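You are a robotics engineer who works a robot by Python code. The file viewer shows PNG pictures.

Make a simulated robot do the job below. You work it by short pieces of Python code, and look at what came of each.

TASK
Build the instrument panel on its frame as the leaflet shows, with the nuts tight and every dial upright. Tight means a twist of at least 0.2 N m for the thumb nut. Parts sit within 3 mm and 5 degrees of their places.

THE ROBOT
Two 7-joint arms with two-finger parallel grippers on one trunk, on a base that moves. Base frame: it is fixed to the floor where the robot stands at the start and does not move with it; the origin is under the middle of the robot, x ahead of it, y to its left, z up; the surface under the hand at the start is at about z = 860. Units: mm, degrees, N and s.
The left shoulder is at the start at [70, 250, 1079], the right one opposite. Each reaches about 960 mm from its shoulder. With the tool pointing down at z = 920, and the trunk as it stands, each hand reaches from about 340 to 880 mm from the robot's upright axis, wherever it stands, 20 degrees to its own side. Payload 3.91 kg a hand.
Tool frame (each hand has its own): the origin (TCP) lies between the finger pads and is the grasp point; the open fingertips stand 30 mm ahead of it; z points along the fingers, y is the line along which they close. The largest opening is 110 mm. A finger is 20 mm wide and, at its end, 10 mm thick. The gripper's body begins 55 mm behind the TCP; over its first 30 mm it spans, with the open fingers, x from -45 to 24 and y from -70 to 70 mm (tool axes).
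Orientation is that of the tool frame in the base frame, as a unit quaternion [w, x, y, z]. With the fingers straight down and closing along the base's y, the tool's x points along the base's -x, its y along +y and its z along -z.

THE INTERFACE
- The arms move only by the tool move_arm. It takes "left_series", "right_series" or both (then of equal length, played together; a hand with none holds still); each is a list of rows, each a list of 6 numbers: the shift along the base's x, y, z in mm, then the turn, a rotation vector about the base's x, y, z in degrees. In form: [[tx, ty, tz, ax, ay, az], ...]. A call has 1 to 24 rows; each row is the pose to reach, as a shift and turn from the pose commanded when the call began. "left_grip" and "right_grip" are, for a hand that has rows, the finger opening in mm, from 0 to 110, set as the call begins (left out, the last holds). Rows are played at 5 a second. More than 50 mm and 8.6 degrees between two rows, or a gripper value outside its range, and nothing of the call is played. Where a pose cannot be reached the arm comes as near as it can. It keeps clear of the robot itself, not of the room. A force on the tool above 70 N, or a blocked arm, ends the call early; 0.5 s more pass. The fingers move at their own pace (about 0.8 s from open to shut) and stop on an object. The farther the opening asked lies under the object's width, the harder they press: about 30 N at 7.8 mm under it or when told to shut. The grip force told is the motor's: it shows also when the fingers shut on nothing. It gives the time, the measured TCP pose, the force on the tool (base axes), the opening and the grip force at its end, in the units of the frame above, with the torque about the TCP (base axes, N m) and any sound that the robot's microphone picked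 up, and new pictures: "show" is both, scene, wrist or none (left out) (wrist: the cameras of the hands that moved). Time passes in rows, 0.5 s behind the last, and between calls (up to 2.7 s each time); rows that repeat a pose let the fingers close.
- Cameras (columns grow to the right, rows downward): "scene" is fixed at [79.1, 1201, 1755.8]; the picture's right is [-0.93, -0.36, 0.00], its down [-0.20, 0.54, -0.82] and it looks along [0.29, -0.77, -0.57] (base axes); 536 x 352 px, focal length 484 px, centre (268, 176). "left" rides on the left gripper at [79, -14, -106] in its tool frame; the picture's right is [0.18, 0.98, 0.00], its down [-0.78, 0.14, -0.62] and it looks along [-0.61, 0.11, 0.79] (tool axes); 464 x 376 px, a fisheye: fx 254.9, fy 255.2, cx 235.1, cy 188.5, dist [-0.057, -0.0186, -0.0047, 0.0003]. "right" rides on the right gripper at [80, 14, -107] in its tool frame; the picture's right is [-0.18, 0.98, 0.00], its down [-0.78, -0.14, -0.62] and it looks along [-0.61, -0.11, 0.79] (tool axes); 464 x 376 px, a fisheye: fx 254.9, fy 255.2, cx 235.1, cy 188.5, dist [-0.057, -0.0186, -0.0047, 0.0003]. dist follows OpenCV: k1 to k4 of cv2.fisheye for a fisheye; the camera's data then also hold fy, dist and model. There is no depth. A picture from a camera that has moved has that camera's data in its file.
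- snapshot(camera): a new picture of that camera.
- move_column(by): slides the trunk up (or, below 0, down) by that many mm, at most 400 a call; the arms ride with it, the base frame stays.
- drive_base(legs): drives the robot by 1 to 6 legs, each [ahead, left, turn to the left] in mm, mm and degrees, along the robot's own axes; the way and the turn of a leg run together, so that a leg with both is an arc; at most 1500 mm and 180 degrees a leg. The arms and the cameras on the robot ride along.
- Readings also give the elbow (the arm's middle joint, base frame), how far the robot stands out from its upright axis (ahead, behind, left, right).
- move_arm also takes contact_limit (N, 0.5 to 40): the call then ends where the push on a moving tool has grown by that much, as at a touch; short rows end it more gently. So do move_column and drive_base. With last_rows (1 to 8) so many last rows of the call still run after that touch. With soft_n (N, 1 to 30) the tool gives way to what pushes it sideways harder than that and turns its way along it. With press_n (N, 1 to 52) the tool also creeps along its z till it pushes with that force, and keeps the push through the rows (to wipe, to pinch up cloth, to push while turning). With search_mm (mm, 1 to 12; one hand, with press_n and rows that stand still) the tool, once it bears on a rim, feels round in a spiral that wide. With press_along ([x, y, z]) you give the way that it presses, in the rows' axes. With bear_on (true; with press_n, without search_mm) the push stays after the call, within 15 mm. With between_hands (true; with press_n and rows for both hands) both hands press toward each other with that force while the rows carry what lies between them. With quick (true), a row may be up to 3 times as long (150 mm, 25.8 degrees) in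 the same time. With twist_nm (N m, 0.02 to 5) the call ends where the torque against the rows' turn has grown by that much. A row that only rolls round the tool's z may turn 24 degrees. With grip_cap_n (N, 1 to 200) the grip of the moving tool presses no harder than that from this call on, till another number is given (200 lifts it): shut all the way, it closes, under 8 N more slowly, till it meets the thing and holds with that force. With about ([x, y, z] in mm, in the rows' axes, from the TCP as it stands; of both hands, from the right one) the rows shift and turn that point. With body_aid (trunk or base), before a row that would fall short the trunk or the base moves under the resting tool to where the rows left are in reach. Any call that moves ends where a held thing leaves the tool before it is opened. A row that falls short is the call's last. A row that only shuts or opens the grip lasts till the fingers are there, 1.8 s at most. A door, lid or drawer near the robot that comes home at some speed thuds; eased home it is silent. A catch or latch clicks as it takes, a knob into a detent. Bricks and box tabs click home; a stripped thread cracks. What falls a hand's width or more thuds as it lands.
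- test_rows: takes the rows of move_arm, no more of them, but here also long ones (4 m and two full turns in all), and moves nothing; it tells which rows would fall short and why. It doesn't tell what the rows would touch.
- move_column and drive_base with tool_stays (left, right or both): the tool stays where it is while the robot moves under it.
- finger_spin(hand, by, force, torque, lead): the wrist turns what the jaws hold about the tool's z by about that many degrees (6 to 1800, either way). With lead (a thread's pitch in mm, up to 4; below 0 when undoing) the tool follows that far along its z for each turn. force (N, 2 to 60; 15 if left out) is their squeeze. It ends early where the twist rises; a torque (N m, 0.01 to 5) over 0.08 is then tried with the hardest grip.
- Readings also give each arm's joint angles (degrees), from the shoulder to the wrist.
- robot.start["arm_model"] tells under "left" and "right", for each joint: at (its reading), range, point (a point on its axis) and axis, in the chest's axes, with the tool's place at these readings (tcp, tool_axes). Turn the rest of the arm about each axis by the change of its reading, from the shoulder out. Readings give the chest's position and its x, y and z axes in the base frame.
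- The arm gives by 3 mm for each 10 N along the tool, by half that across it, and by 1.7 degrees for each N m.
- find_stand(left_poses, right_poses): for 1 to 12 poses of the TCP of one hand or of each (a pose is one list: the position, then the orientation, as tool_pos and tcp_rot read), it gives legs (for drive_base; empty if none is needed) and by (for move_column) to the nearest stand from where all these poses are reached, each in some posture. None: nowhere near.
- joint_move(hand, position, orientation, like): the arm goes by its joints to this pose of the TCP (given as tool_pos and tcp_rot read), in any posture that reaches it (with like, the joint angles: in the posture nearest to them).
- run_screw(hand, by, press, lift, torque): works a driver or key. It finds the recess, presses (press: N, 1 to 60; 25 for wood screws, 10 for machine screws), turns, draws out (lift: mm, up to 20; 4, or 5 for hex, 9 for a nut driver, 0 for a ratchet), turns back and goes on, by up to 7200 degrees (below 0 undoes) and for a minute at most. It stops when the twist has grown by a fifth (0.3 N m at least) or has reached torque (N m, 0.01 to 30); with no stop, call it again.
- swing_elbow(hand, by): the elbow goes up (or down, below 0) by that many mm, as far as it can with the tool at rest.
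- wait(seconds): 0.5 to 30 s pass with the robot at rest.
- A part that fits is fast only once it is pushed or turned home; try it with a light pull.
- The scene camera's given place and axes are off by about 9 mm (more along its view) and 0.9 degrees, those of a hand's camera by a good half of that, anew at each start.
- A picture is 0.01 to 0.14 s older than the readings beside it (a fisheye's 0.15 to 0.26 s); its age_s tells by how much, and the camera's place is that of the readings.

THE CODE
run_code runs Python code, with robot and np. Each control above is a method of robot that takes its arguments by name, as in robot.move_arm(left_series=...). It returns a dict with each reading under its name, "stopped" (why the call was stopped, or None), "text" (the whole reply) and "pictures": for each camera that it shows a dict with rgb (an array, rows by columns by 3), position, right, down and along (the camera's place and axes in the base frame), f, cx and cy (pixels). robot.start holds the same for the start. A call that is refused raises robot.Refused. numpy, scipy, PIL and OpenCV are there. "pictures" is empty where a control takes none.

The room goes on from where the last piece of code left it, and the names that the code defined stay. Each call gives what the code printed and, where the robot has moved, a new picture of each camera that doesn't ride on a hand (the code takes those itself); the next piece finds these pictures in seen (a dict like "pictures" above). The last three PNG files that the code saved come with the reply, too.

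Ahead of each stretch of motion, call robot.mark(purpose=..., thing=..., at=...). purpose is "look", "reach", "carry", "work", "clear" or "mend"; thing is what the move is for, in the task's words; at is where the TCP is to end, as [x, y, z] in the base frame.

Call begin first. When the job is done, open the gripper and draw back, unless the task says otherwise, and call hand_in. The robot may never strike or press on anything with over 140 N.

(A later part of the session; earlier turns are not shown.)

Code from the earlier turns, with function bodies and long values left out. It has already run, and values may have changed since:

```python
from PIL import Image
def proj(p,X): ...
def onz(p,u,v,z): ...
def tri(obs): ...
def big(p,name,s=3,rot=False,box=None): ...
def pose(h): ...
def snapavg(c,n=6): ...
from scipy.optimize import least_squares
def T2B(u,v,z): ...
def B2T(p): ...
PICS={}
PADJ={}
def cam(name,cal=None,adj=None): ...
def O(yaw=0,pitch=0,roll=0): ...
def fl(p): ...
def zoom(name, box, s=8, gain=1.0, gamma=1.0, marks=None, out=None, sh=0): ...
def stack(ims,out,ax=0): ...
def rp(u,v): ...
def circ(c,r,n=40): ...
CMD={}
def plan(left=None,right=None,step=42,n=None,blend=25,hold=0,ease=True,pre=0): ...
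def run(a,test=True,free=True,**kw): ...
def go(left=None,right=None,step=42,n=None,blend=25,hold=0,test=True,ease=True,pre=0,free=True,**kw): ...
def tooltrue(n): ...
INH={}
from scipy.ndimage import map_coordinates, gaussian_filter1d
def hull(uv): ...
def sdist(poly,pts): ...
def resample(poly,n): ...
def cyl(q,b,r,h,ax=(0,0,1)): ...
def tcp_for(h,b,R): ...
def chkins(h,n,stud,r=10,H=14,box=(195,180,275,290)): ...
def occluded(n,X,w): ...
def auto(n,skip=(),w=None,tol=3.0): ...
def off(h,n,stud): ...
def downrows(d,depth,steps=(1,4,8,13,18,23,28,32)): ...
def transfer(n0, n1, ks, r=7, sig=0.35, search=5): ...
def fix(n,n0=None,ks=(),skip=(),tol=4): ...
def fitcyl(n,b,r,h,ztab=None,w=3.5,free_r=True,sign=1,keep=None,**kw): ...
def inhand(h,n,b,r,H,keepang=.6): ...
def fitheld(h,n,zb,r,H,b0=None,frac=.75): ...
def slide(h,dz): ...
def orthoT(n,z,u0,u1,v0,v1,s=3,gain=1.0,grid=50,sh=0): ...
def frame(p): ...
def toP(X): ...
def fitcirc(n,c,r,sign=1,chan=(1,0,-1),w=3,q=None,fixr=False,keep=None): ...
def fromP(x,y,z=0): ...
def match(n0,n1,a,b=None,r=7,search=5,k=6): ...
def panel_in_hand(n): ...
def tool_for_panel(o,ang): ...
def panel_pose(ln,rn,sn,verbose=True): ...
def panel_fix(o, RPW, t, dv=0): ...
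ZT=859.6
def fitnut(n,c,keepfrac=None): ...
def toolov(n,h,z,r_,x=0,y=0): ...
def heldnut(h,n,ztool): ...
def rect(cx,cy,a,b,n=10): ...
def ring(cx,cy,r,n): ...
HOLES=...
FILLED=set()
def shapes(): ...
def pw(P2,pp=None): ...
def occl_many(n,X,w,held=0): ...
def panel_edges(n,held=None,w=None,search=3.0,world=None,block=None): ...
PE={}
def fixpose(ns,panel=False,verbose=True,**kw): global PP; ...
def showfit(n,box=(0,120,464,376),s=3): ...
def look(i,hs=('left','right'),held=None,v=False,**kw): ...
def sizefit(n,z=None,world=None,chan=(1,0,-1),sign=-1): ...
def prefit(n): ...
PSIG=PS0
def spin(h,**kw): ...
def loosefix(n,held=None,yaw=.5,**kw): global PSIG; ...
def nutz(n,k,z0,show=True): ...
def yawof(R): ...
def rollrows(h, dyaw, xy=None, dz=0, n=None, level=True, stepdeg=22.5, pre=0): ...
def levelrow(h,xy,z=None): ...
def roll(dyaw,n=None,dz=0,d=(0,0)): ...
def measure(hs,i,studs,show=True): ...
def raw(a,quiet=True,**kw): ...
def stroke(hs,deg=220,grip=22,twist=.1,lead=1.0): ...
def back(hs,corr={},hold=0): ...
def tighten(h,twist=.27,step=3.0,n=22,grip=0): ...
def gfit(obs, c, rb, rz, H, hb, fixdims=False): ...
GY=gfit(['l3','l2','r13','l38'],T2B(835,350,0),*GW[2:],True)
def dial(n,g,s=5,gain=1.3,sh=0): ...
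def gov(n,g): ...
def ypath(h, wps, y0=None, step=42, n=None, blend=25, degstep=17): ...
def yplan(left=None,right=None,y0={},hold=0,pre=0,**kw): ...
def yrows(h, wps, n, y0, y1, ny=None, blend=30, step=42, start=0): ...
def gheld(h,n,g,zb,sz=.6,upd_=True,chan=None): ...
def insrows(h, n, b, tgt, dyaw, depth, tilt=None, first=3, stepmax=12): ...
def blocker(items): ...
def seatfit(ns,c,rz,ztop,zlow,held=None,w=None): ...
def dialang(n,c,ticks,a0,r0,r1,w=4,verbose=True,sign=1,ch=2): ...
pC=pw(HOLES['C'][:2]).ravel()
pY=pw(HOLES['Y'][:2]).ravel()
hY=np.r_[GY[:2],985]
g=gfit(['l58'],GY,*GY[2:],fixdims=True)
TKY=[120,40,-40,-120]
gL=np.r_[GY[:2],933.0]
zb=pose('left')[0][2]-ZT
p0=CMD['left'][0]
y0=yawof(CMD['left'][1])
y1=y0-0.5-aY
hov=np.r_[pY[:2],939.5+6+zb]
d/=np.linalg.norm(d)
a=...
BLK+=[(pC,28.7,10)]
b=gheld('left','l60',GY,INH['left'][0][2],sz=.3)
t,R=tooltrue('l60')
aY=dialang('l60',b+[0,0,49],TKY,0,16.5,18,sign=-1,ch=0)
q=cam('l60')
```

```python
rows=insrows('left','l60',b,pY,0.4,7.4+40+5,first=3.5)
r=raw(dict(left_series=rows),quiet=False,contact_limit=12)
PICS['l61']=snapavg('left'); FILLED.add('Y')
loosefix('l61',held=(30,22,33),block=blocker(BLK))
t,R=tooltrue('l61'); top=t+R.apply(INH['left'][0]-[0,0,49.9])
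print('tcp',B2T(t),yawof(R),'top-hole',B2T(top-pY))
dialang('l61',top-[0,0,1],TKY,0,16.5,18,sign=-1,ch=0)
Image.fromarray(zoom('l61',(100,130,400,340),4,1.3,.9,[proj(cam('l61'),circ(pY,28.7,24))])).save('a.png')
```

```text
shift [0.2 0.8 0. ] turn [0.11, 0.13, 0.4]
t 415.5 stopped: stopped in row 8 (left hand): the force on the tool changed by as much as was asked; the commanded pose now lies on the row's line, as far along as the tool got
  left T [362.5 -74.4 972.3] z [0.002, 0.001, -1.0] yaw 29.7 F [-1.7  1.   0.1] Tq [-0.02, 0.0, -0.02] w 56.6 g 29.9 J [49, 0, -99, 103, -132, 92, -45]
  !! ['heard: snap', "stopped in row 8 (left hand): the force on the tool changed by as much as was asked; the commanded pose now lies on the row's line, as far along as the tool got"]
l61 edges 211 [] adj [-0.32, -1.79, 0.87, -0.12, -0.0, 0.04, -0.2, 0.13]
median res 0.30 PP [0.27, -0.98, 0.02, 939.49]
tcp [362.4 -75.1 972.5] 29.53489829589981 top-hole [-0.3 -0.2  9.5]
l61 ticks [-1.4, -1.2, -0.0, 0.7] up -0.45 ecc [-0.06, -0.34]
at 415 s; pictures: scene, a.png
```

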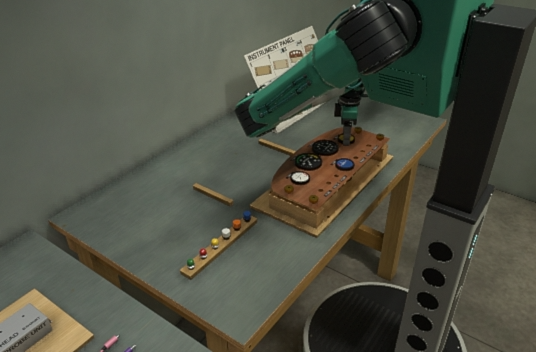

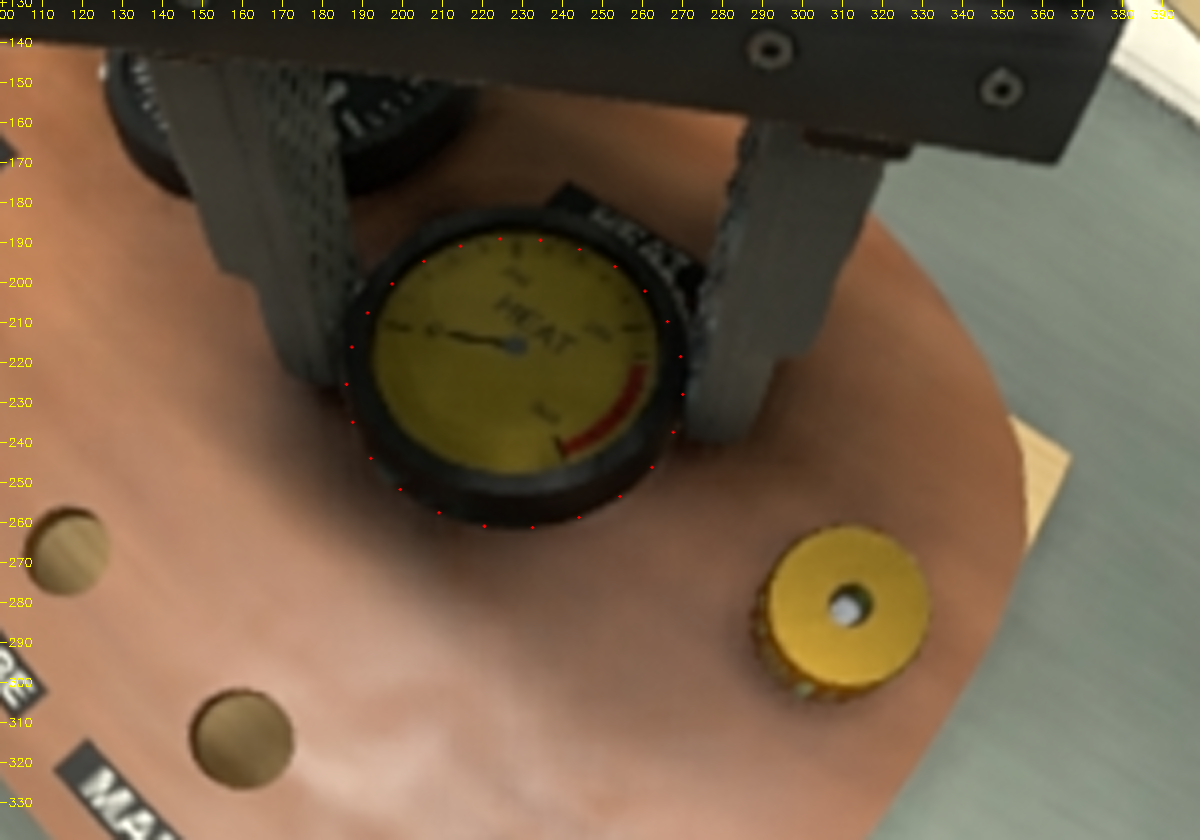

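```python
stack([zoom('l50',(325,165,425,376),5,1.2,.9),zoom('l51',(335,130,435,341),5,1.2,.9),zoom('l54',(10,165,130,376),5,1.2,.9)],'a.png',1)
stack([zoom('l55',(0,130,120,341),5,1.2,.9),zoom('l52',(0,240,120,376),5,1.2,.9)],'b.png',1)
```

```text
at 415 s; pictures: a.png, b.png
```

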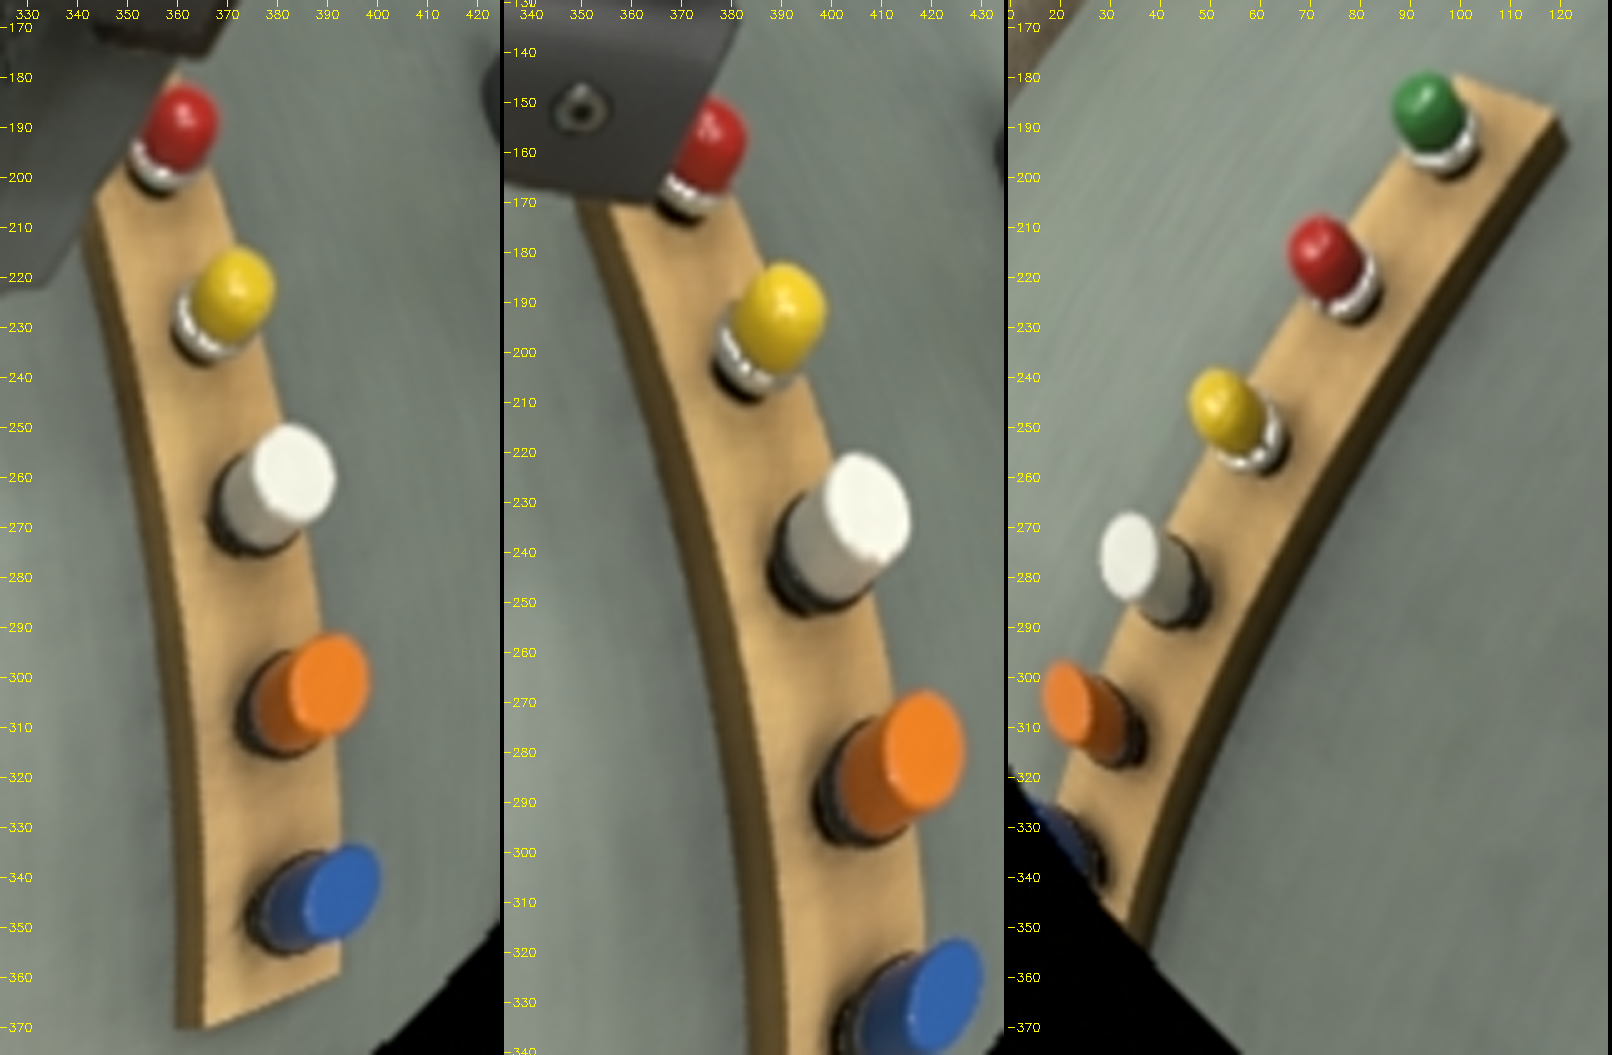

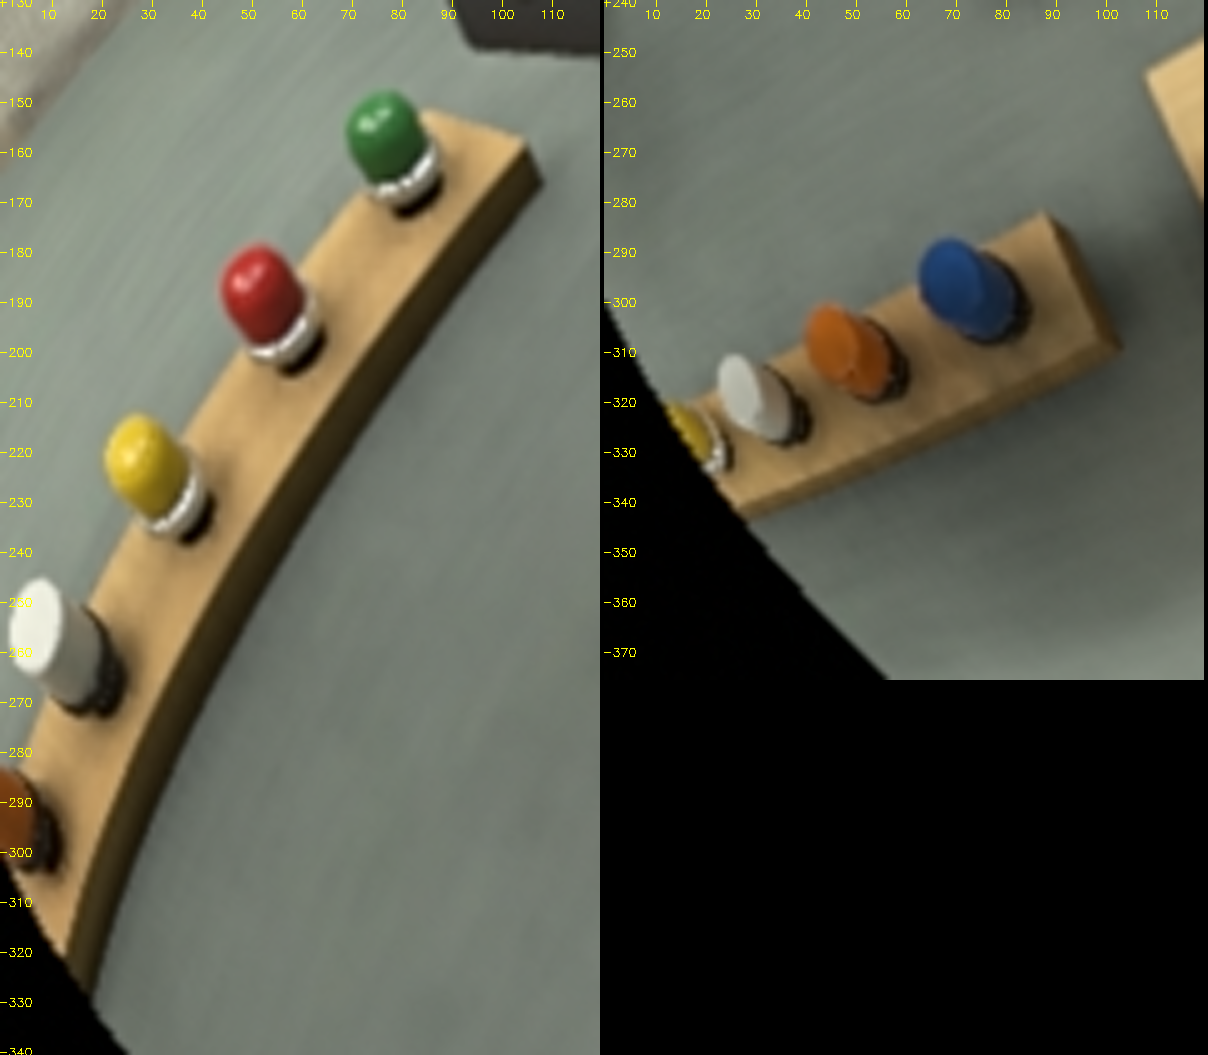

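```python
O_={'kw':{'l50':(383.3,259.2),'l51':(407.2,231.5),'l54':(33.8,275.7),'l55':(6.8,254.7),'l52':(26.5,317.5)},
'ko':{'l50':(390.5,301.3),'l51':(418.5,279.8),'l54':(21.5,305),'l52':(45,307.3)},
'kb':{'l50':(392.8,343),'l51':(423,328),'l52':(68.5,294.2)},
'lr':{'l50':(361,189.5),'l51':(375.5,157.5),'l54':(72.3,214.5),'l55':(51.5,186.5)},
'ly':{'l50':(372.3,221.7),'l51':(390.5,190.7),'l54':(52,245),'l55':(27.3,220)},
'lg':{'l54':(93.5,186),'l55':(76.5,155.5)}}
RK={}
for k,o in O_.items():
    X,res=tri([(cam(n),*rp(*uv)) for n,uv in o.items()]); RK[k]=X; print(k,B2T(X),[x.tolist() for x in res])
# rack corners
for nm,o in {'near-right top':{'l50':(365.5,370),'l52':(103,309)},'far-right top':{'l50':(392.5,359),'l52':(88,282)},'far-left top':{'l54':(118.5,187),'l55':(104.5,157.5)},'far-left bot':{'l54':(121.5,193.5),'l55':(108,166)}}.items():
    X,res=tri([(cam(n),*rp(*uv)) for n,uv in o.items()]); print(nm,B2T(X),[x.tolist() for x in res])
print(list(PICS))
```

```text
kw [430.2 460.6 897. ] [[0.9, 1.8], [-1.2, -0.3], [0.4, -0.4], [-0.1, 0.6], [-0.8, 0.0]]
ko [430.1 415.6 897. ] [[0.8, 1.9], [-1.2, -0.4], [0.1, -0.7], [-0.6, -0.4]]
kb [430.2 370.5 896.7] [[0.0, 1.9], [-0.9, -1.4], [-0.6, -0.5]]
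lr [431.  550.9 891.5] [[1.0, 1.6], [-0.7, -0.1], [-0.0, -1.0], [0.1, -0.6]]
ly [430.3 505.9 893.5] [[1.4, 1.4], [-1.2, -0.5], [0.2, -0.7], [-0.1, -0.3]]
lg [431.7 596.5 891.6] [[0.1, -0.0], [-0.1, 0.0]]
near-right top [409.3 345.3 871.9] [[2.4, -1.2], [1.6, 1.6]]
far-right top [444.  346.1 877.6] [[0.3, -0.2], [0.2, 0.2]]
far-left top [449.1 618.4 871.5] [[-0.1, 0.0], [0.1, -0.0]]
far-left bot [446.6 619.6 855.6] [[-0.0, 0.0], [0.0, -0.0]]
['l0', 'r0', 's0', 'r1', 'l1', 'l2', 'r2', 's2', 'l3', 'r3', 'l4', 'r4', 'l5', 'r5', 'l6', 'r6', 'l7', 'r7', 's7', 'l8', 'r8', 'l9', 'r9', 'l10', 'r10', 'l11', 'r11', 's11', 'l12', 'l13', 'r13', 'l14', 'r14', 'l15', 'r15', 'l16', 'r16', 'r17', 'l18', 'r18', 'l19', 's19', 'l20', 'r20', 's20', 'l21', 'r21', 's21', 'l22', 'r22', 's22', 'l23', 'r23', 'l24', 'r24', 'l25', 'r25', 'l26', 'r26', 's26', 'l27', 'r27', 'l28', 'r28', 'r29', 'r30', 'l31', 'l32', 'l33', 'r33', 'l34', 'r34', 'r35', 'l35', 'l36', 'l37', 's37', 'r37', 'l38', 'r38', 'l39', 'r39', 'l40', 'r40', 'l41', 'r41', 'l42', 'r42', 'l43', 'r43', 'l44', 'r44', 'l45', 'r45', 'l46', 'r46', 'l47', 'l48', 'l49', 'l50', 'r50', 'r51', 'l51', 'l52', 'l53', 'l54', 'l55', 'l56', 'l57', 'l58', 'l59', 'l60', 'l61']
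at 415 s; pictures: none, as the robot has not moved
```

```python
def ov(n,c,rings,half=19,s=14,gain=1.2):
    q=cam(n); uv=rp(*proj(q,np.r_[c[:2],885 if c[2]<920 else c[2]])); x0=int(np.clip(uv[0]-half,0,464-2*half)); y0=int(np.clip(uv[1]-half,0,376-2*half))
    return zoom(n,(x0,y0,x0+2*half,y0+2*half),s,gain,.9,[proj(q,circ(np.r_[c[:2],z],r_,28)) for r_,z in rings])
KN=[(11.5,897),(11.5,877.5),(12.5,874)]; LP=[(10,892),(11,881),(11,877.5),(7,873)]
stack([stack([ov('l51',RK['kw'],KN),ov('l51',RK['ko'],KN),ov('l54',RK['kw'],KN)],None,1) if 0 else np.hstack([ov('l51',RK['kw'],KN),ov('l51',RK['ko'],KN),ov('l54',RK['kw'],KN)]),
np.hstack([ov('l51',RK['ly'],LP),ov('l55',RK['lr'],LP),ov('l55',RK['lg'],LP)])],'a.png',0)
```

```text
at 415 s; pictures: a.png
```

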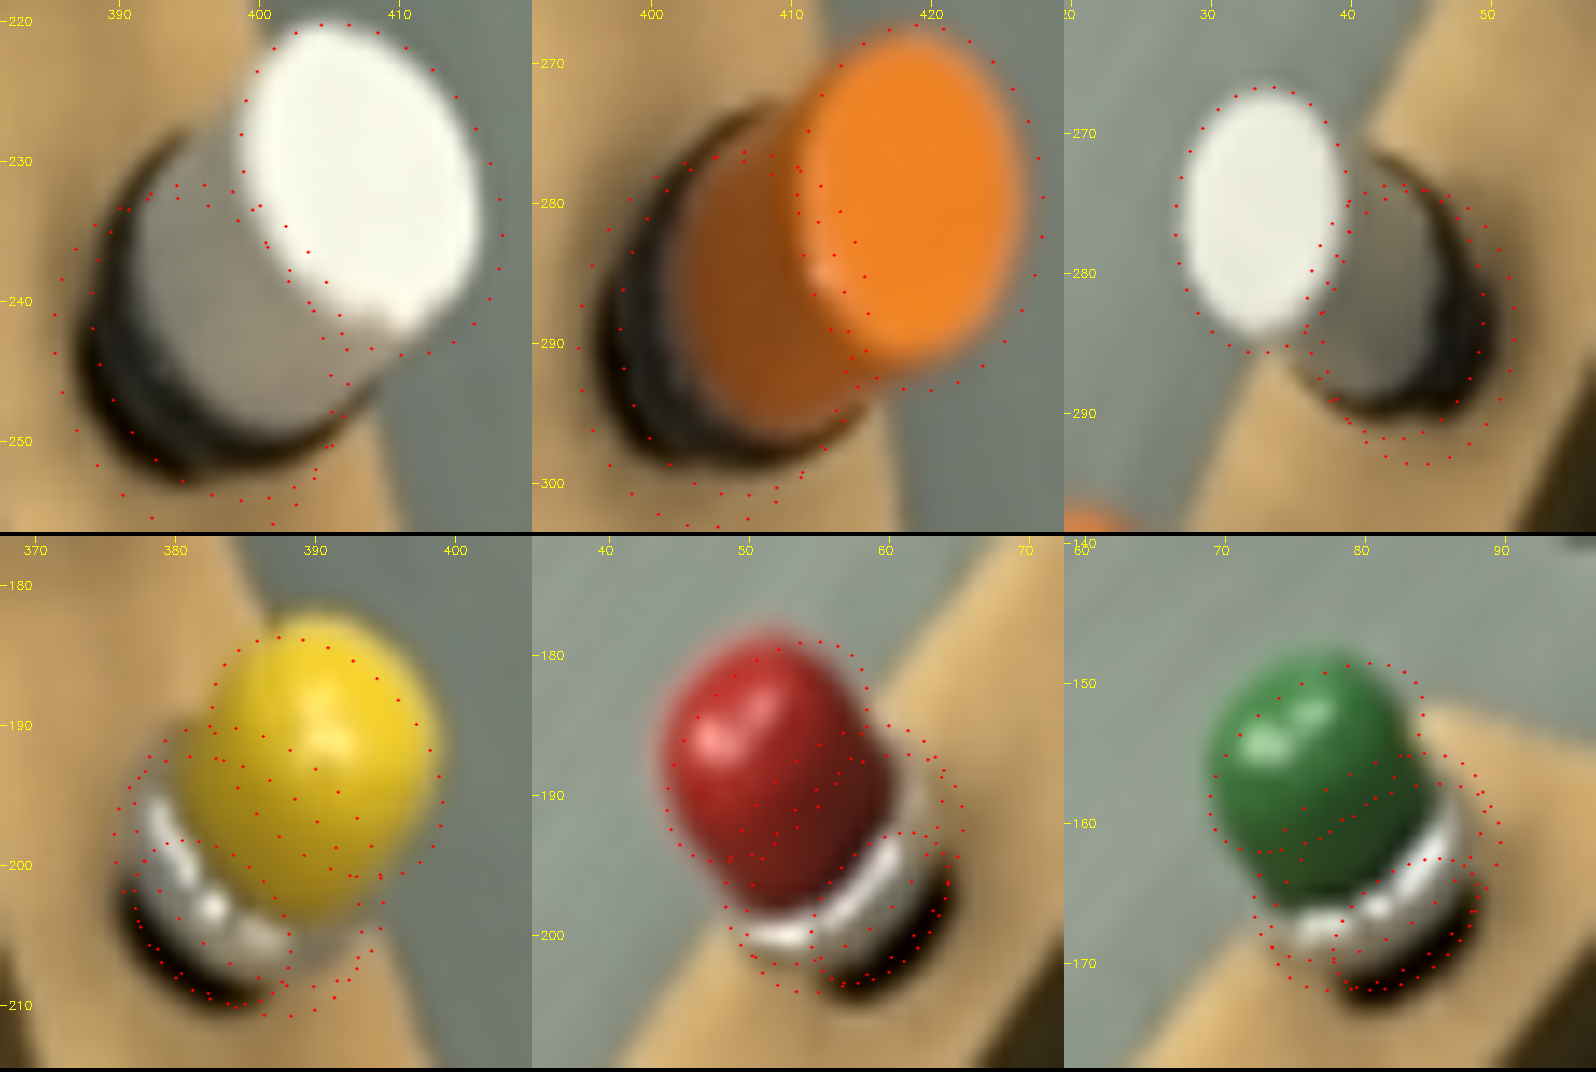

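```python
RKP={k:T2B(u,v,897) for k,(u,v) in dict(kb=(430.1,370.6),ko=(430.2,415.7),kw=(430.4,460.7),ly=(430.6,505.8),lr=(430.9,550.9),lg=(431.2,596.0)).items()}
robot.mark(purpose='clear',thing='small yellow gauge HEAT',at=fl(pose('left')[0]+[0,0,40]))
r=raw(dict(left_series=[[0.]*6]),quiet=False,left_grip=67)
p0=pose('left')[0]; CMD['left']=(p0,O(29.7)); h_=np.r_[RKP['lr'][:2],948]
a=plan(left=[(p0+[0,0,42],O(29.7)),(np.r_[(p0*.3+h_*.7)[:2],1012],O(41)),(np.r_[h_[:2],985],O(45)),(h_,O(45))],step=46,blend=30,hold=1)
print(len(a['left_series']),[(B2T(p0+r_[:3]).round().tolist()) for r_ in a['left_series']])
robot.mark(purpose='reach',thing='red lamp',at=fl(np.r_[h_[:2],913.5]))
r=run(a)
PICS['l62']=snapavg('left'); big(PICS['l62'],'b.png',2,rot=True)
LP=[(9,892),(10.5,882),(10.5,879),(7,873)]; KN=[(11,897),(11,882),(12,879)]
stack([ov('l62',RKP['lr'],LP,22,12),ov('l62',RKP['ly'],LP,22,12),ov('l62',RKP['kw'],KN,22,12)],'a.png',1)
```

```text
t 417.1 stopped: None
  left T [361.8 -72.8 972.7] z [0.002, 0.001, -1.0] yaw 29.6 F [ 0.6 -0.6  1. ] Tq [-0.05, 0.01, -0.01] w 66.8 g 0.1 J [49, 0, -99, 103, -132, 92, -45]
17 [[362.0, -70.0, 999.0], [366.0, -31.0, 1014.0], [371.0, 15.0, 1014.0], [377.0, 60.0, 1014.0], [382.0, 106.0, 1014.0], [387.0, 151.0, 1013.0], [392.0, 197.0, 1013.0], [397.0, 242.0, 1013.0], [402.0, 287.0, 1012.0], [407.0, 333.0, 1012.0], [412.0, 378.0, 1010.0], [417.0, 423.0, 1003.0], [422.0, 468.0, 997.0], [427.0, 513.0, 990.0], [431.0, 551.0, 969.0], [431.0, 551.0, 948.0], [431.0, 551.0, 948.0]]
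t 421.7 stopped: None
  left T [432.1 550.9 947. ] z [-0.003, 0.005, -1.0] yaw 44.8 F [0.4 0.5 0. ] Tq [0.0, -0.01, 0.02] w 66.5 g 0.0 J [48, 83, -94, 111, -116, 51, -98]
    left meas-cmd [ 1.2  0.  -1. ] [0.3, 0.17, -0.2]
at 422 s; pictures: scene, b.png, a.png
```

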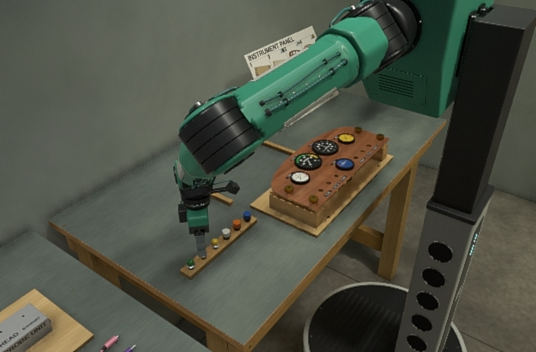

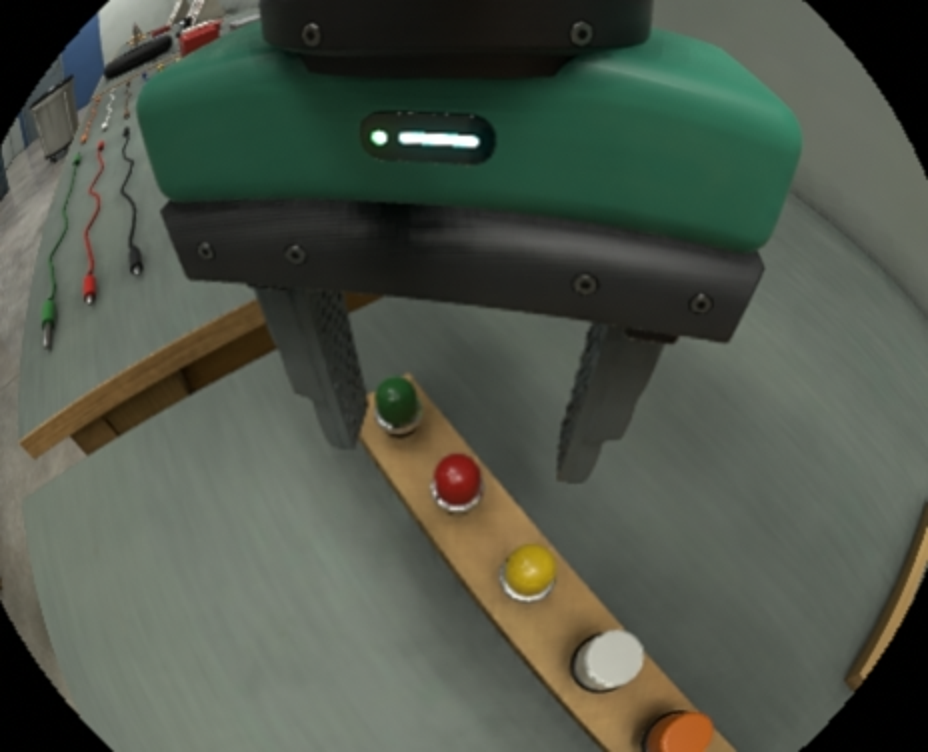

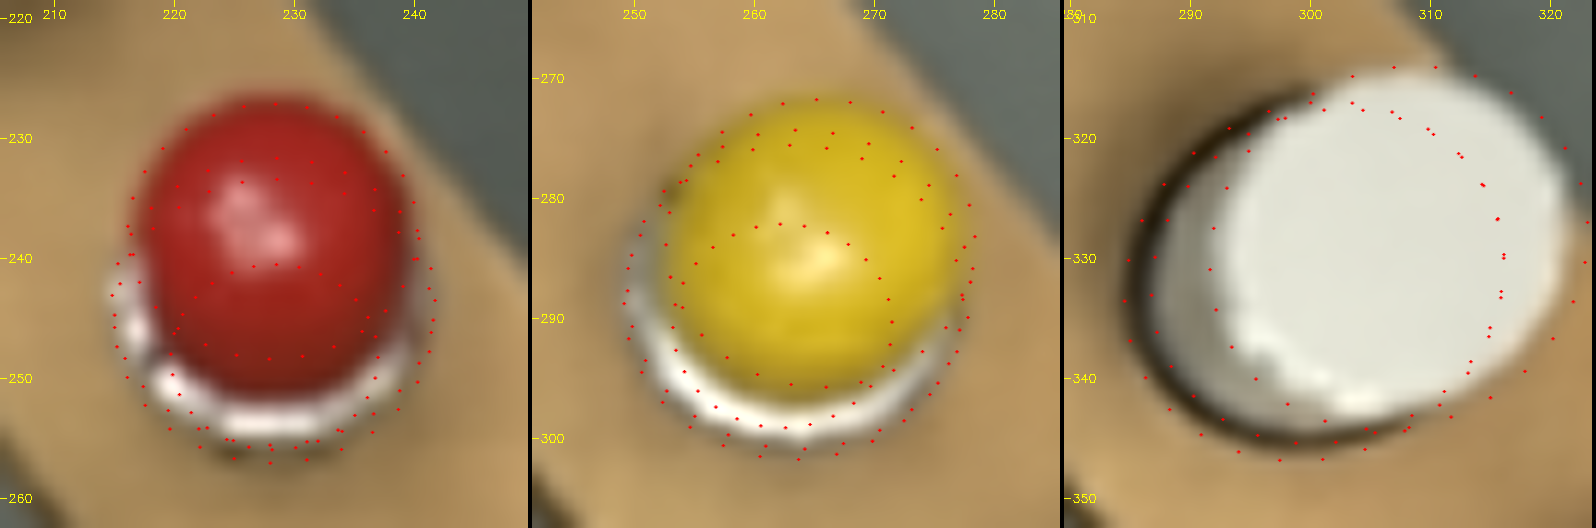

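```python
gL=np.r_[RKP['lr'][:2],914.0]
r=go(left=[(gL,O(45))],n=4,left_grip=32)
r=raw(dict(left_series=[[0.]*6]),quiet=False,left_grip=8)
PICS['l63']=snapavg('left')
stack([ov('l63',RKP['lr'],LP,40,8),ov('l63',RKP['ly'],LP,40,8)],'a.png',1)
```

```text
t 422.8 stopped: None
  left T [430.4 549.7 911.9] z [-0.003, 0.005, -1.0] yaw 44.8 F [ 0.5  0.1 -0.3] Tq [-0.0, 0.01, -0.03] w 31.7 g 0.0 J [52, 79, -102, 107, -117, 47, -96]
    left meas-cmd [-0.5 -1.2 -2.1] [0.3, 0.17, -0.2]
t 423.8 stopped: None
  left T [431.4 550.3 912.7] z [0.001, -0.002, -1.0] yaw 44.9 F [-1.1  0.2  0. ] Tq [-0.01, -0.01, 0.01] w 19.0 g 29.6 J [52, 80, -102, 107, -117, 46, -96]
at 424 s; pictures: scene, a.png
```

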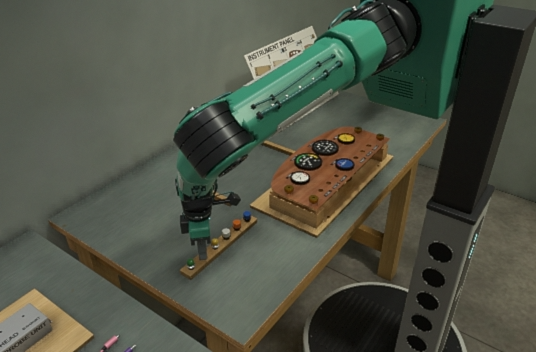

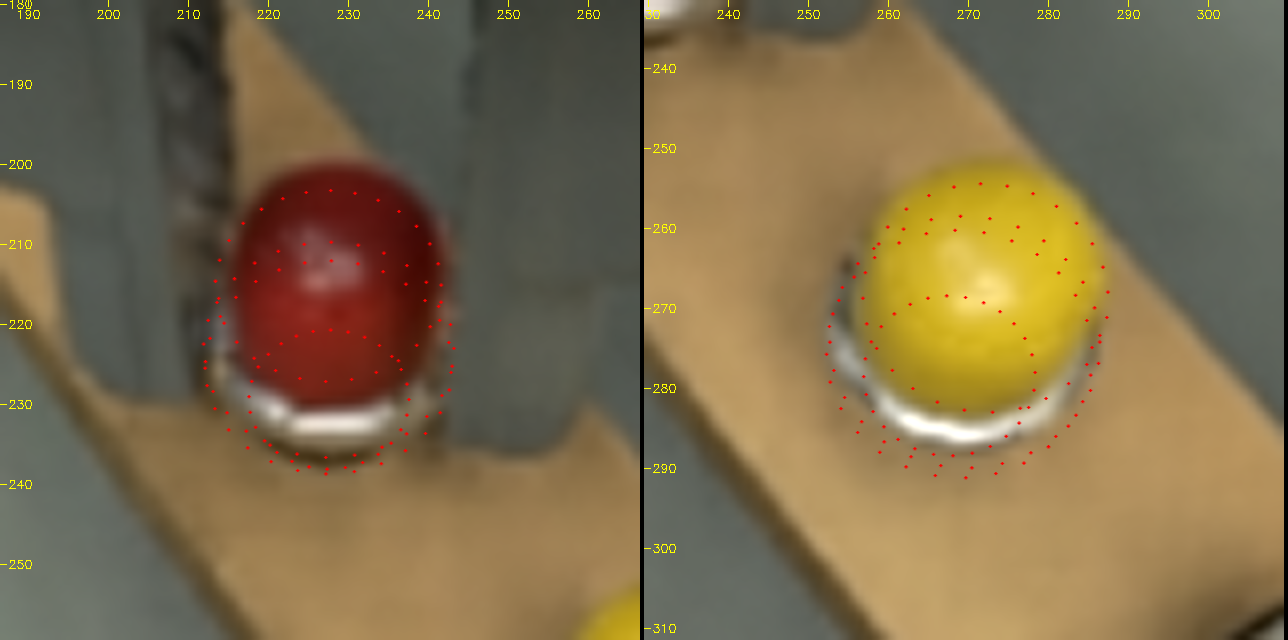

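```python
PH={k:pw(HOLES[k][:2]).ravel() for k in HOLES}
def carry(k,hole,zb=53,via=(),yaw=45,gap=5,zc=1020,hold=2):
    p0=CMD['left'][0]; hov=np.r_[PH[hole][:2],939.5+gap+zb]
    W=[(p0+[0,0,60],O(yawof(CMD['left'][1])))]+[(T2B(*v),O(yaw)) for v in via]+[(np.r_[hov[:2],zc-2],O(yaw)),(hov,O(yaw))]
    a=plan(left=W,step=42,blend=28,hold=hold)
    a['left_series']=[[0,0,9.,0,0,0]]+a['left_series'] if a['left_series'][0][2]>20 else a['left_series']
    print(len(a['left_series']),[(B2T(p0+r_[:3]).round().tolist()) for r_ in a['left_series']])
    return a,hov
a,hov=carry('lr','a1',via=[(395,400,1010),(345,290,1022)])
print(robot.test_rows(**a)['text'])
```

```text
15 [[431.0, 551.0, 922.0], [431.0, 551.0, 937.0], [428.0, 538.0, 973.0], [419.0, 501.0, 985.0], [410.0, 463.0, 995.0], [401.0, 425.0, 1004.0], [389.0, 388.0, 1011.0], [373.0, 351.0, 1015.0], [356.0, 315.0, 1019.0], [337.0, 280.0, 1021.0], [314.0, 247.0, 1020.0], [292.0, 215.0, 1013.0], [288.0, 211.0, 998.0], [288.0, 211.0, 998.0], [288.0, 211.0, 998.0]]
every row is in reach
at 424 s; pictures: scene
```

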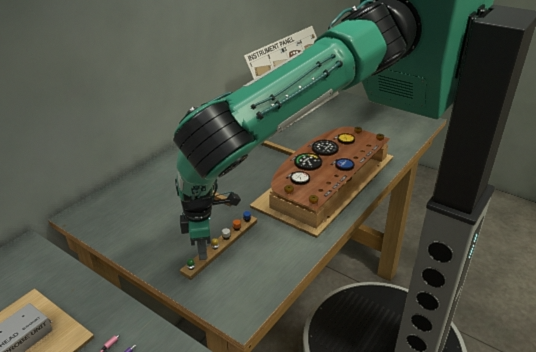

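```python
robot.mark(purpose='carry',thing='red lamp',at=fl(np.r_[PH['a1'][:2],974]))
r=run(a)
PICS['l64']=snapavg('left'); big(PICS['l64'],'b.png',2,rot=True)
BLK+=[(pY,28.7,10)]
loosefix('l64',held=(10.5,12,54),block=blocker(BLK))
t,R=tooltrue('l64'); print('tcp true',B2T(t),yawof(R),B2T(R.apply([0,0,1]))*57.3,'tcp-hole',B2T(t-PH['a1']))
q=cam('l64')
Image.fromarray(zoom('l64',(190,190,270,280),12,1.5,.8,[proj(q,circ(t+R.apply([0,0,53]),6.8,24)),proj(q,circ(t+R.apply([0,0,32]),10,24)),proj(q,circ(PH['a1'],7.3,24))])).save('a.png')
```

```text
t 427.7 stopped: None
  left T [289.4 210.7 996.5] z [0.0, 0.0, -1.0] yaw 45.3 F [ 0.6 -1.   0.2] Tq [-0.02, 0.01, 0.0] w 19.0 g 30.4 J [42, 44, -102, 141, -147, 90, -34]
    left meas-cmd [ 1.   0.1 -1. ] [-0.0, -0.0, 0.27]
l64 edges 115 [] adj [-1.56, -0.55, -0.5, -0.16, -0.07, -0.26, -0.25, 0.01]
median res 0.27 PP [0.27, -0.98, 0.02, 939.49]
tcp true [289.1 208.7 997.4] 44.934647797998984 [  0.1  -0.1 -57.3] tcp-hole [ 0.6 -1.9 58. ]
at 428 s; pictures: scene, b.png, a.png
```

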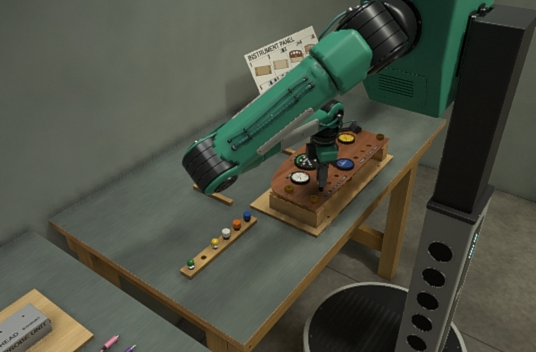

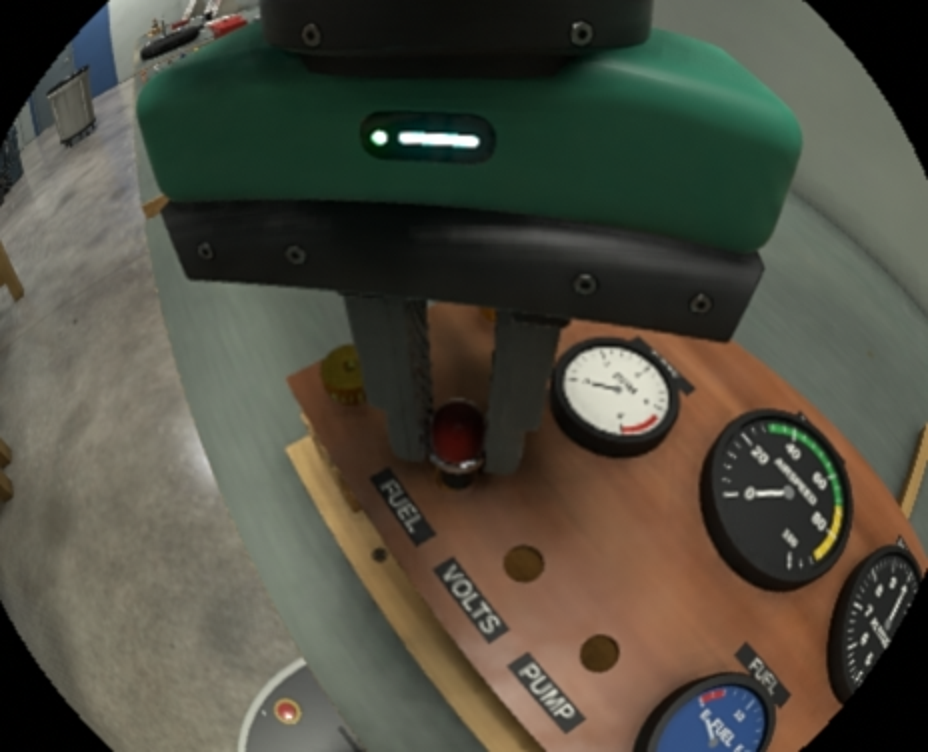

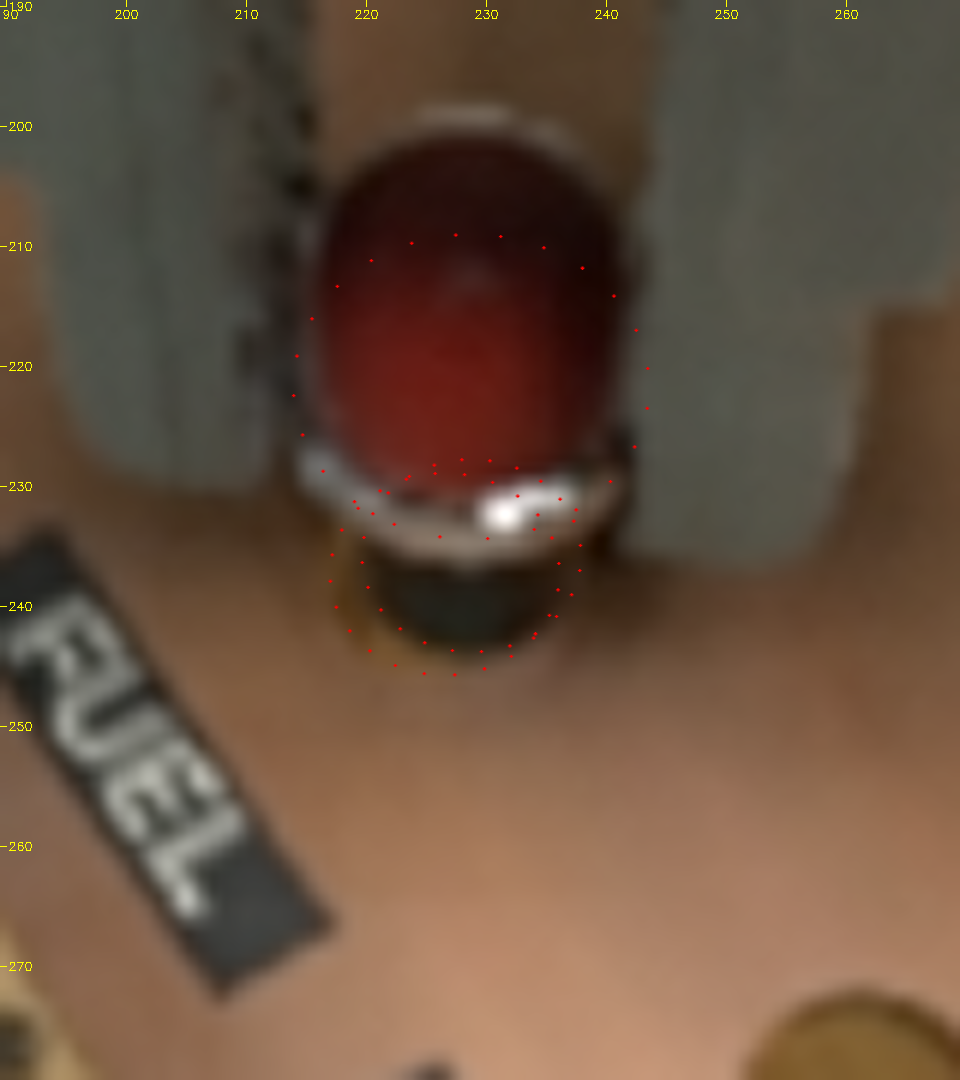

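```python
print(PSIG)
def edges_rgb(name,X,N,w=2.5,mn=12):
    f=PICS[name]['f32']; t=np.arange(-w-1.5,w+1.51,.1); out=[]
    for x,nn in zip(X,N):
        z=x+t[:,None]*nn
        if z[:,0].min()<1 or z[:,1].min()<1 or z[:,0].max()>462 or z[:,1].max()>374 or np.hypot(*(x-[235,188]))>243: continue
        v=np.stack([map_coordinates(f[...,c],[z[:,1],z[:,0]],order=1) for c in range(3)],1); dc=v[-12:].mean(0)-v[:12].mean(0)
        if np.linalg.norm(dc)<mn: continue
        d=gaussian_filter1d(v@dc,6,order=1,mode='nearest'); i=15+np.argmax(d[15:-15])
        if 15<i<len(t)-16: out.append(z[i])
    return np.array(out).reshape(-1,2)
_th,_ph=np.meshgrid(np.linspace(0,2*np.pi,40,endpoint=False),np.radians([0,10,20,30,40,50,60,70,80,90])); SPH=np.c_[(np.cos(_th)*np.cos(_ph)).ravel(),(np.sin(_th)*np.cos(_ph)).ravel(),np.sin(_ph).ravel()]
def ppoly(q,k,c,D):
    if k[0]=='l': return hull(proj(q,np.r_[np.r_[c[:2],c[2]+D[1]]+D[0]*SPH,circ(np.r_[c[:2],c[2]+24],D[0],40)]))
    return hull(proj(q,np.r_[circ(np.r_[c[:2],c[2]+D[3]],D[2],40),circ(np.r_[c[:2],c[2]+23],D[2],40)]))
def pedges(n,q,k,c,D,w,wd):
    X,N=resample(ppoly(q,k,c,D),48); lo=hull(proj(q,circ(np.r_[c[:2],c[2]+22],12.5 if k[0]=='k' else 10.5,40)))
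    m=sdist(lo,X)>1.0
    P=np.array([onz(q,u,v,c[2]+33) for u,v in X]); m&=~occl_many(n,P,wd,0) if wd else True
    return edges_rgb(n,X[m],N[m],w)
ORD=['kb','ko','kw','ly','lr','lg']
VIS={'l50':(95.7,['kb','ko','kw','ly','lr']),'l51':(56.3,['kb','ko','kw','ly']),'l54':(70.6,['ko','kw','ly','lr','lg']),'l55':(56.4,['kw','ly','lr','lg']),'l62':(66.5,['ko','kw','ly','lr','lg']),'l63':(19,['ko','kw','ly']),'l52':(56.3,['kb','ko','kw'])}
NS=list(VIS); x=np.r_[np.concatenate([RKP[k][:2] for k in ORD]),8.7,33,10.7,37.3,np.zeros(6*len(NS)),0]; x0=x.copy()
A0={n:PADJ.get(n,np.zeros(6)).copy() for n in NS}
for w in(3.5,2,1.5):
    EE={}
    for i,n in enumerate(NS):
        q=cam(n,adj=A0[n]+x[16+6*i:22+6*i])
        for k in VIS[n][1]: j=ORD.index(k); EE[n,k]=pedges(n,q,k,np.r_[x[2*j:2*j+2],ZT],x[12:16],w,VIS[n][0])
    def f(y):
        o=[]
        for i,n in enumerate(NS):
            a=y[16+6*i:22+6*i]; q=cam(n,adj=A0[n]+a); o.append(a/np.array([1,1,1,.15,.15,.2])*(3 if n=='l52' else 1))
            for k in VIS[n][1]:
                j=ORD.index(k)
                if len(EE[n,k]): o.append((sdist(ppoly(q,k,np.r_[y[2*j:2*j+2],ZT],y[12:16]),EE[n,k])-y[-1])/.6)
        P=y[:12].reshape(6,2); o.append((np.linalg.norm(np.diff(P,axis=0),axis=1)-45)/.4); o.append([y[-1]/.3])
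        return np.concatenate(o)
    s=least_squares(f,x,loss='soft_l1',x_scale=1.,max_nfev=12); x=s.x
for j,k in enumerate(ORD): print(k,B2T(np.r_[x[2*j:2*j+2],0])[:2])
print('lamp r, centre h; knob r, top h',np.round(x[12:16],2).tolist(),'bias',x[-1],'med',np.median(np.abs(s.fun))*.6)
for i,n in enumerate(NS): print(n,np.round(x[16+6*i:22+6*i],2).tolist(),[len(EE[n,k]) for k in VIS[n][1]])
RX=x.copy()
```

```text
[0.7 0.7 0.7 0.1 0.1 0.1]
kb [429.2 371. ]
ko [429.6 416.1]
kw [430.2 461.3]
ly [430.4 506.4]
lr [431.6 551.3]
lg [432.1 596.1]
lamp r, centre h; knob r, top h [8.7, 32.42, 10.19, 37.98] bias -0.08336321626441817 med 0.11267584279706305
l50 [-0.1, 2.6, -0.38, 0.02, 0.03, 0.16] [22, 22, 22, 24, 0]
l51 [0.09, -0.42, 0.56, -0.04, -0.03, -0.0] [9, 23, 23, 20]
l54 [0.43, 0.09, 0.27, -0.02, 0.01, -0.03] [19, 23, 24, 24, 24]
l55 [-0.43, 1.39, -0.34, 0.04, -0.03, -0.01] [13, 26, 27, 18]
l62 [0.33, -0.17, 1.24, 0.09, -0.04, -0.35] [11, 18, 17, 20, 15]
l63 [-1.12, -0.28, 0.29, -0.01, 0.01, -0.02] [13, 21, 18]
l52 [0.05, -0.12, -0.13, -0.02, 0.01, -0.02] [22, 22, 13]
at 428 s; pictures: none, as the robot has not moved
```

```python
PD=RX[12:16].copy()
for i,n in enumerate(NS):
    if n!='l52': PADJ[n]=A0[n]+RX[16+6*i:22+6*i]
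for j,k in enumerate(ORD): RKP[k]=np.r_[RX[2*j:2*j+2],897]
def headfit(n,k,zb,verbose=True):
    # head of a held or gripped part whose foot is zb below the TCP; gives the foot point on the axis
    q=cam(n); t,R=tooltrue(n); c0=t+R.apply([0,0,zb]); x=np.zeros(2)
    for w in(3.5,2):
        c=c0+np.r_[x,0]; X,N=resample(ppoly(q,k,c,PD),64); lo=hull(proj(q,circ(np.r_[c[:2],c[2]+22],12.5 if k[0]=='k' else 10.5,40)))
        cc=proj(q,c+[0,0,33]); ey=proj(q,c+[0,0,33]+R.apply([0,PD[0 if k[0]=='l' else 2],0]))-cc
        m=(sdist(lo,X)>1.0)&(np.abs((X-cc)@ey/(ey@ey))<.85); E=edges_rgb(n,X[m],N[m],w)
        f=lambda y: np.r_[sdist(ppoly(q,k,c0+np.r_[y,0],PD),E),R.inv().apply(c0+np.r_[y,0]-t)[1]*.5]
        s=least_squares(f,x,loss='soft_l1',f_scale=.3,bounds=(-6,6)); x=s.x
    c=c0+np.r_[x,0]
    if verbose: print(n,'head in tool',np.round(R.inv().apply(c+[0,0,33]-t),2).tolist(),len(E),'med %.2f'%np.median(np.abs(s.fun)))
    return c
def tipfit(n,zb,rs,b0=None,verbose=True):
    q=cam(n); t,R=tooltrue(n); c0=t+R.apply([0,0,zb]) if b0 is None else b0; x=np.zeros(2)
    for w in(2.5,1.5):
        c=c0+np.r_[x,0]; X,N=resample(hull(proj(q,np.r_[circ(c,rs,40),circ(c+[0,0,15],rs,40)])),64); hi=hull(proj(q,circ(c+[0,0,20],rs+4.3,40)))
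        m=sdist(hi,X)>1.0; E=edges_rgb(n,X[m],N[m],w,mn=8)
        f=lambda y: np.r_[sdist(cyl(q,c0+np.r_[y,0],rs,15),E),R.inv().apply(c0+np.r_[y,0]-t)[1]*.3]
        s=least_squares(f,x,loss='soft_l1',f_scale=.3,bounds=(-6,6)); x=s.x
    c=c0+np.r_[x,0]
    if verbose: print(n,'tip in tool',np.round(R.inv().apply(c-t),2).tolist(),len(E),'med %.2f'%np.median(np.abs(s.fun)))
    return c,E
t,R=tooltrue('l63'); zb=t[2]-ZT; print('zb',zb,B2T(t),B2T(RKP['lr']))
c=headfit('l63','lr',zb); print(B2T(c)); c=headfit('l64','lr',zb)
for z in(zb,zb-2,zb-4):
    for rs in(6,6.5): b,E=tipfit('l64',z,rs); print(z,rs,B2T(b-PH['a1']))
b,E=tipfit('l64',zb,6.5); q=cam('l64')
Image.fromarray(zoom('l64',(205,190,255,255),14,1.8,.7,[E,resample(ppoly(q,'lr',c,PD),40)[0]])).save('a.png')
```

```text
zb 54.26853398016658 [431.3 551.1 913.9] [431.6 551.3 897. ]
l63 head in tool [0.01, 0.19, 21.27] 18 med 0.10
[431.2 551.1 859.6]
l64 head in tool [0.5, 0.13, 21.27] 18 med 0.11
l64 tip in tool [0.74, 0.13, 54.27] 22 med 0.09
54.26853398016658 6 [ 0.1 -2.4  3.7]
l64 tip in tool [0.13, 0.17, 54.27] 23 med 0.11
54.26853398016658 6.5 [ 0.5 -2.   3.7]
l64 tip in tool [1.68, -0.04, 52.27] 22 med 0.08
52.26853398016658 6 [-0.5 -3.2  5.7]
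l64 tip in tool [1.06, -0.01, 52.27] 23 med 0.10
52.26853398016658 6.5 [-0.1 -2.7  5.7]
l64 tip in tool [2.6, -0.29, 50.27] 21 med 0.09
50.26853398016658 6 [-1.  -4.   7.7]
l64 tip in tool [1.97, -0.18, 50.27] 23 med 0.15
50.26853398016658 6.5 [-0.6 -3.5  7.7]
l64 tip in tool [0.13, 0.17, 54.27] 23 med 0.11
at 428 s; pictures: a.png
```

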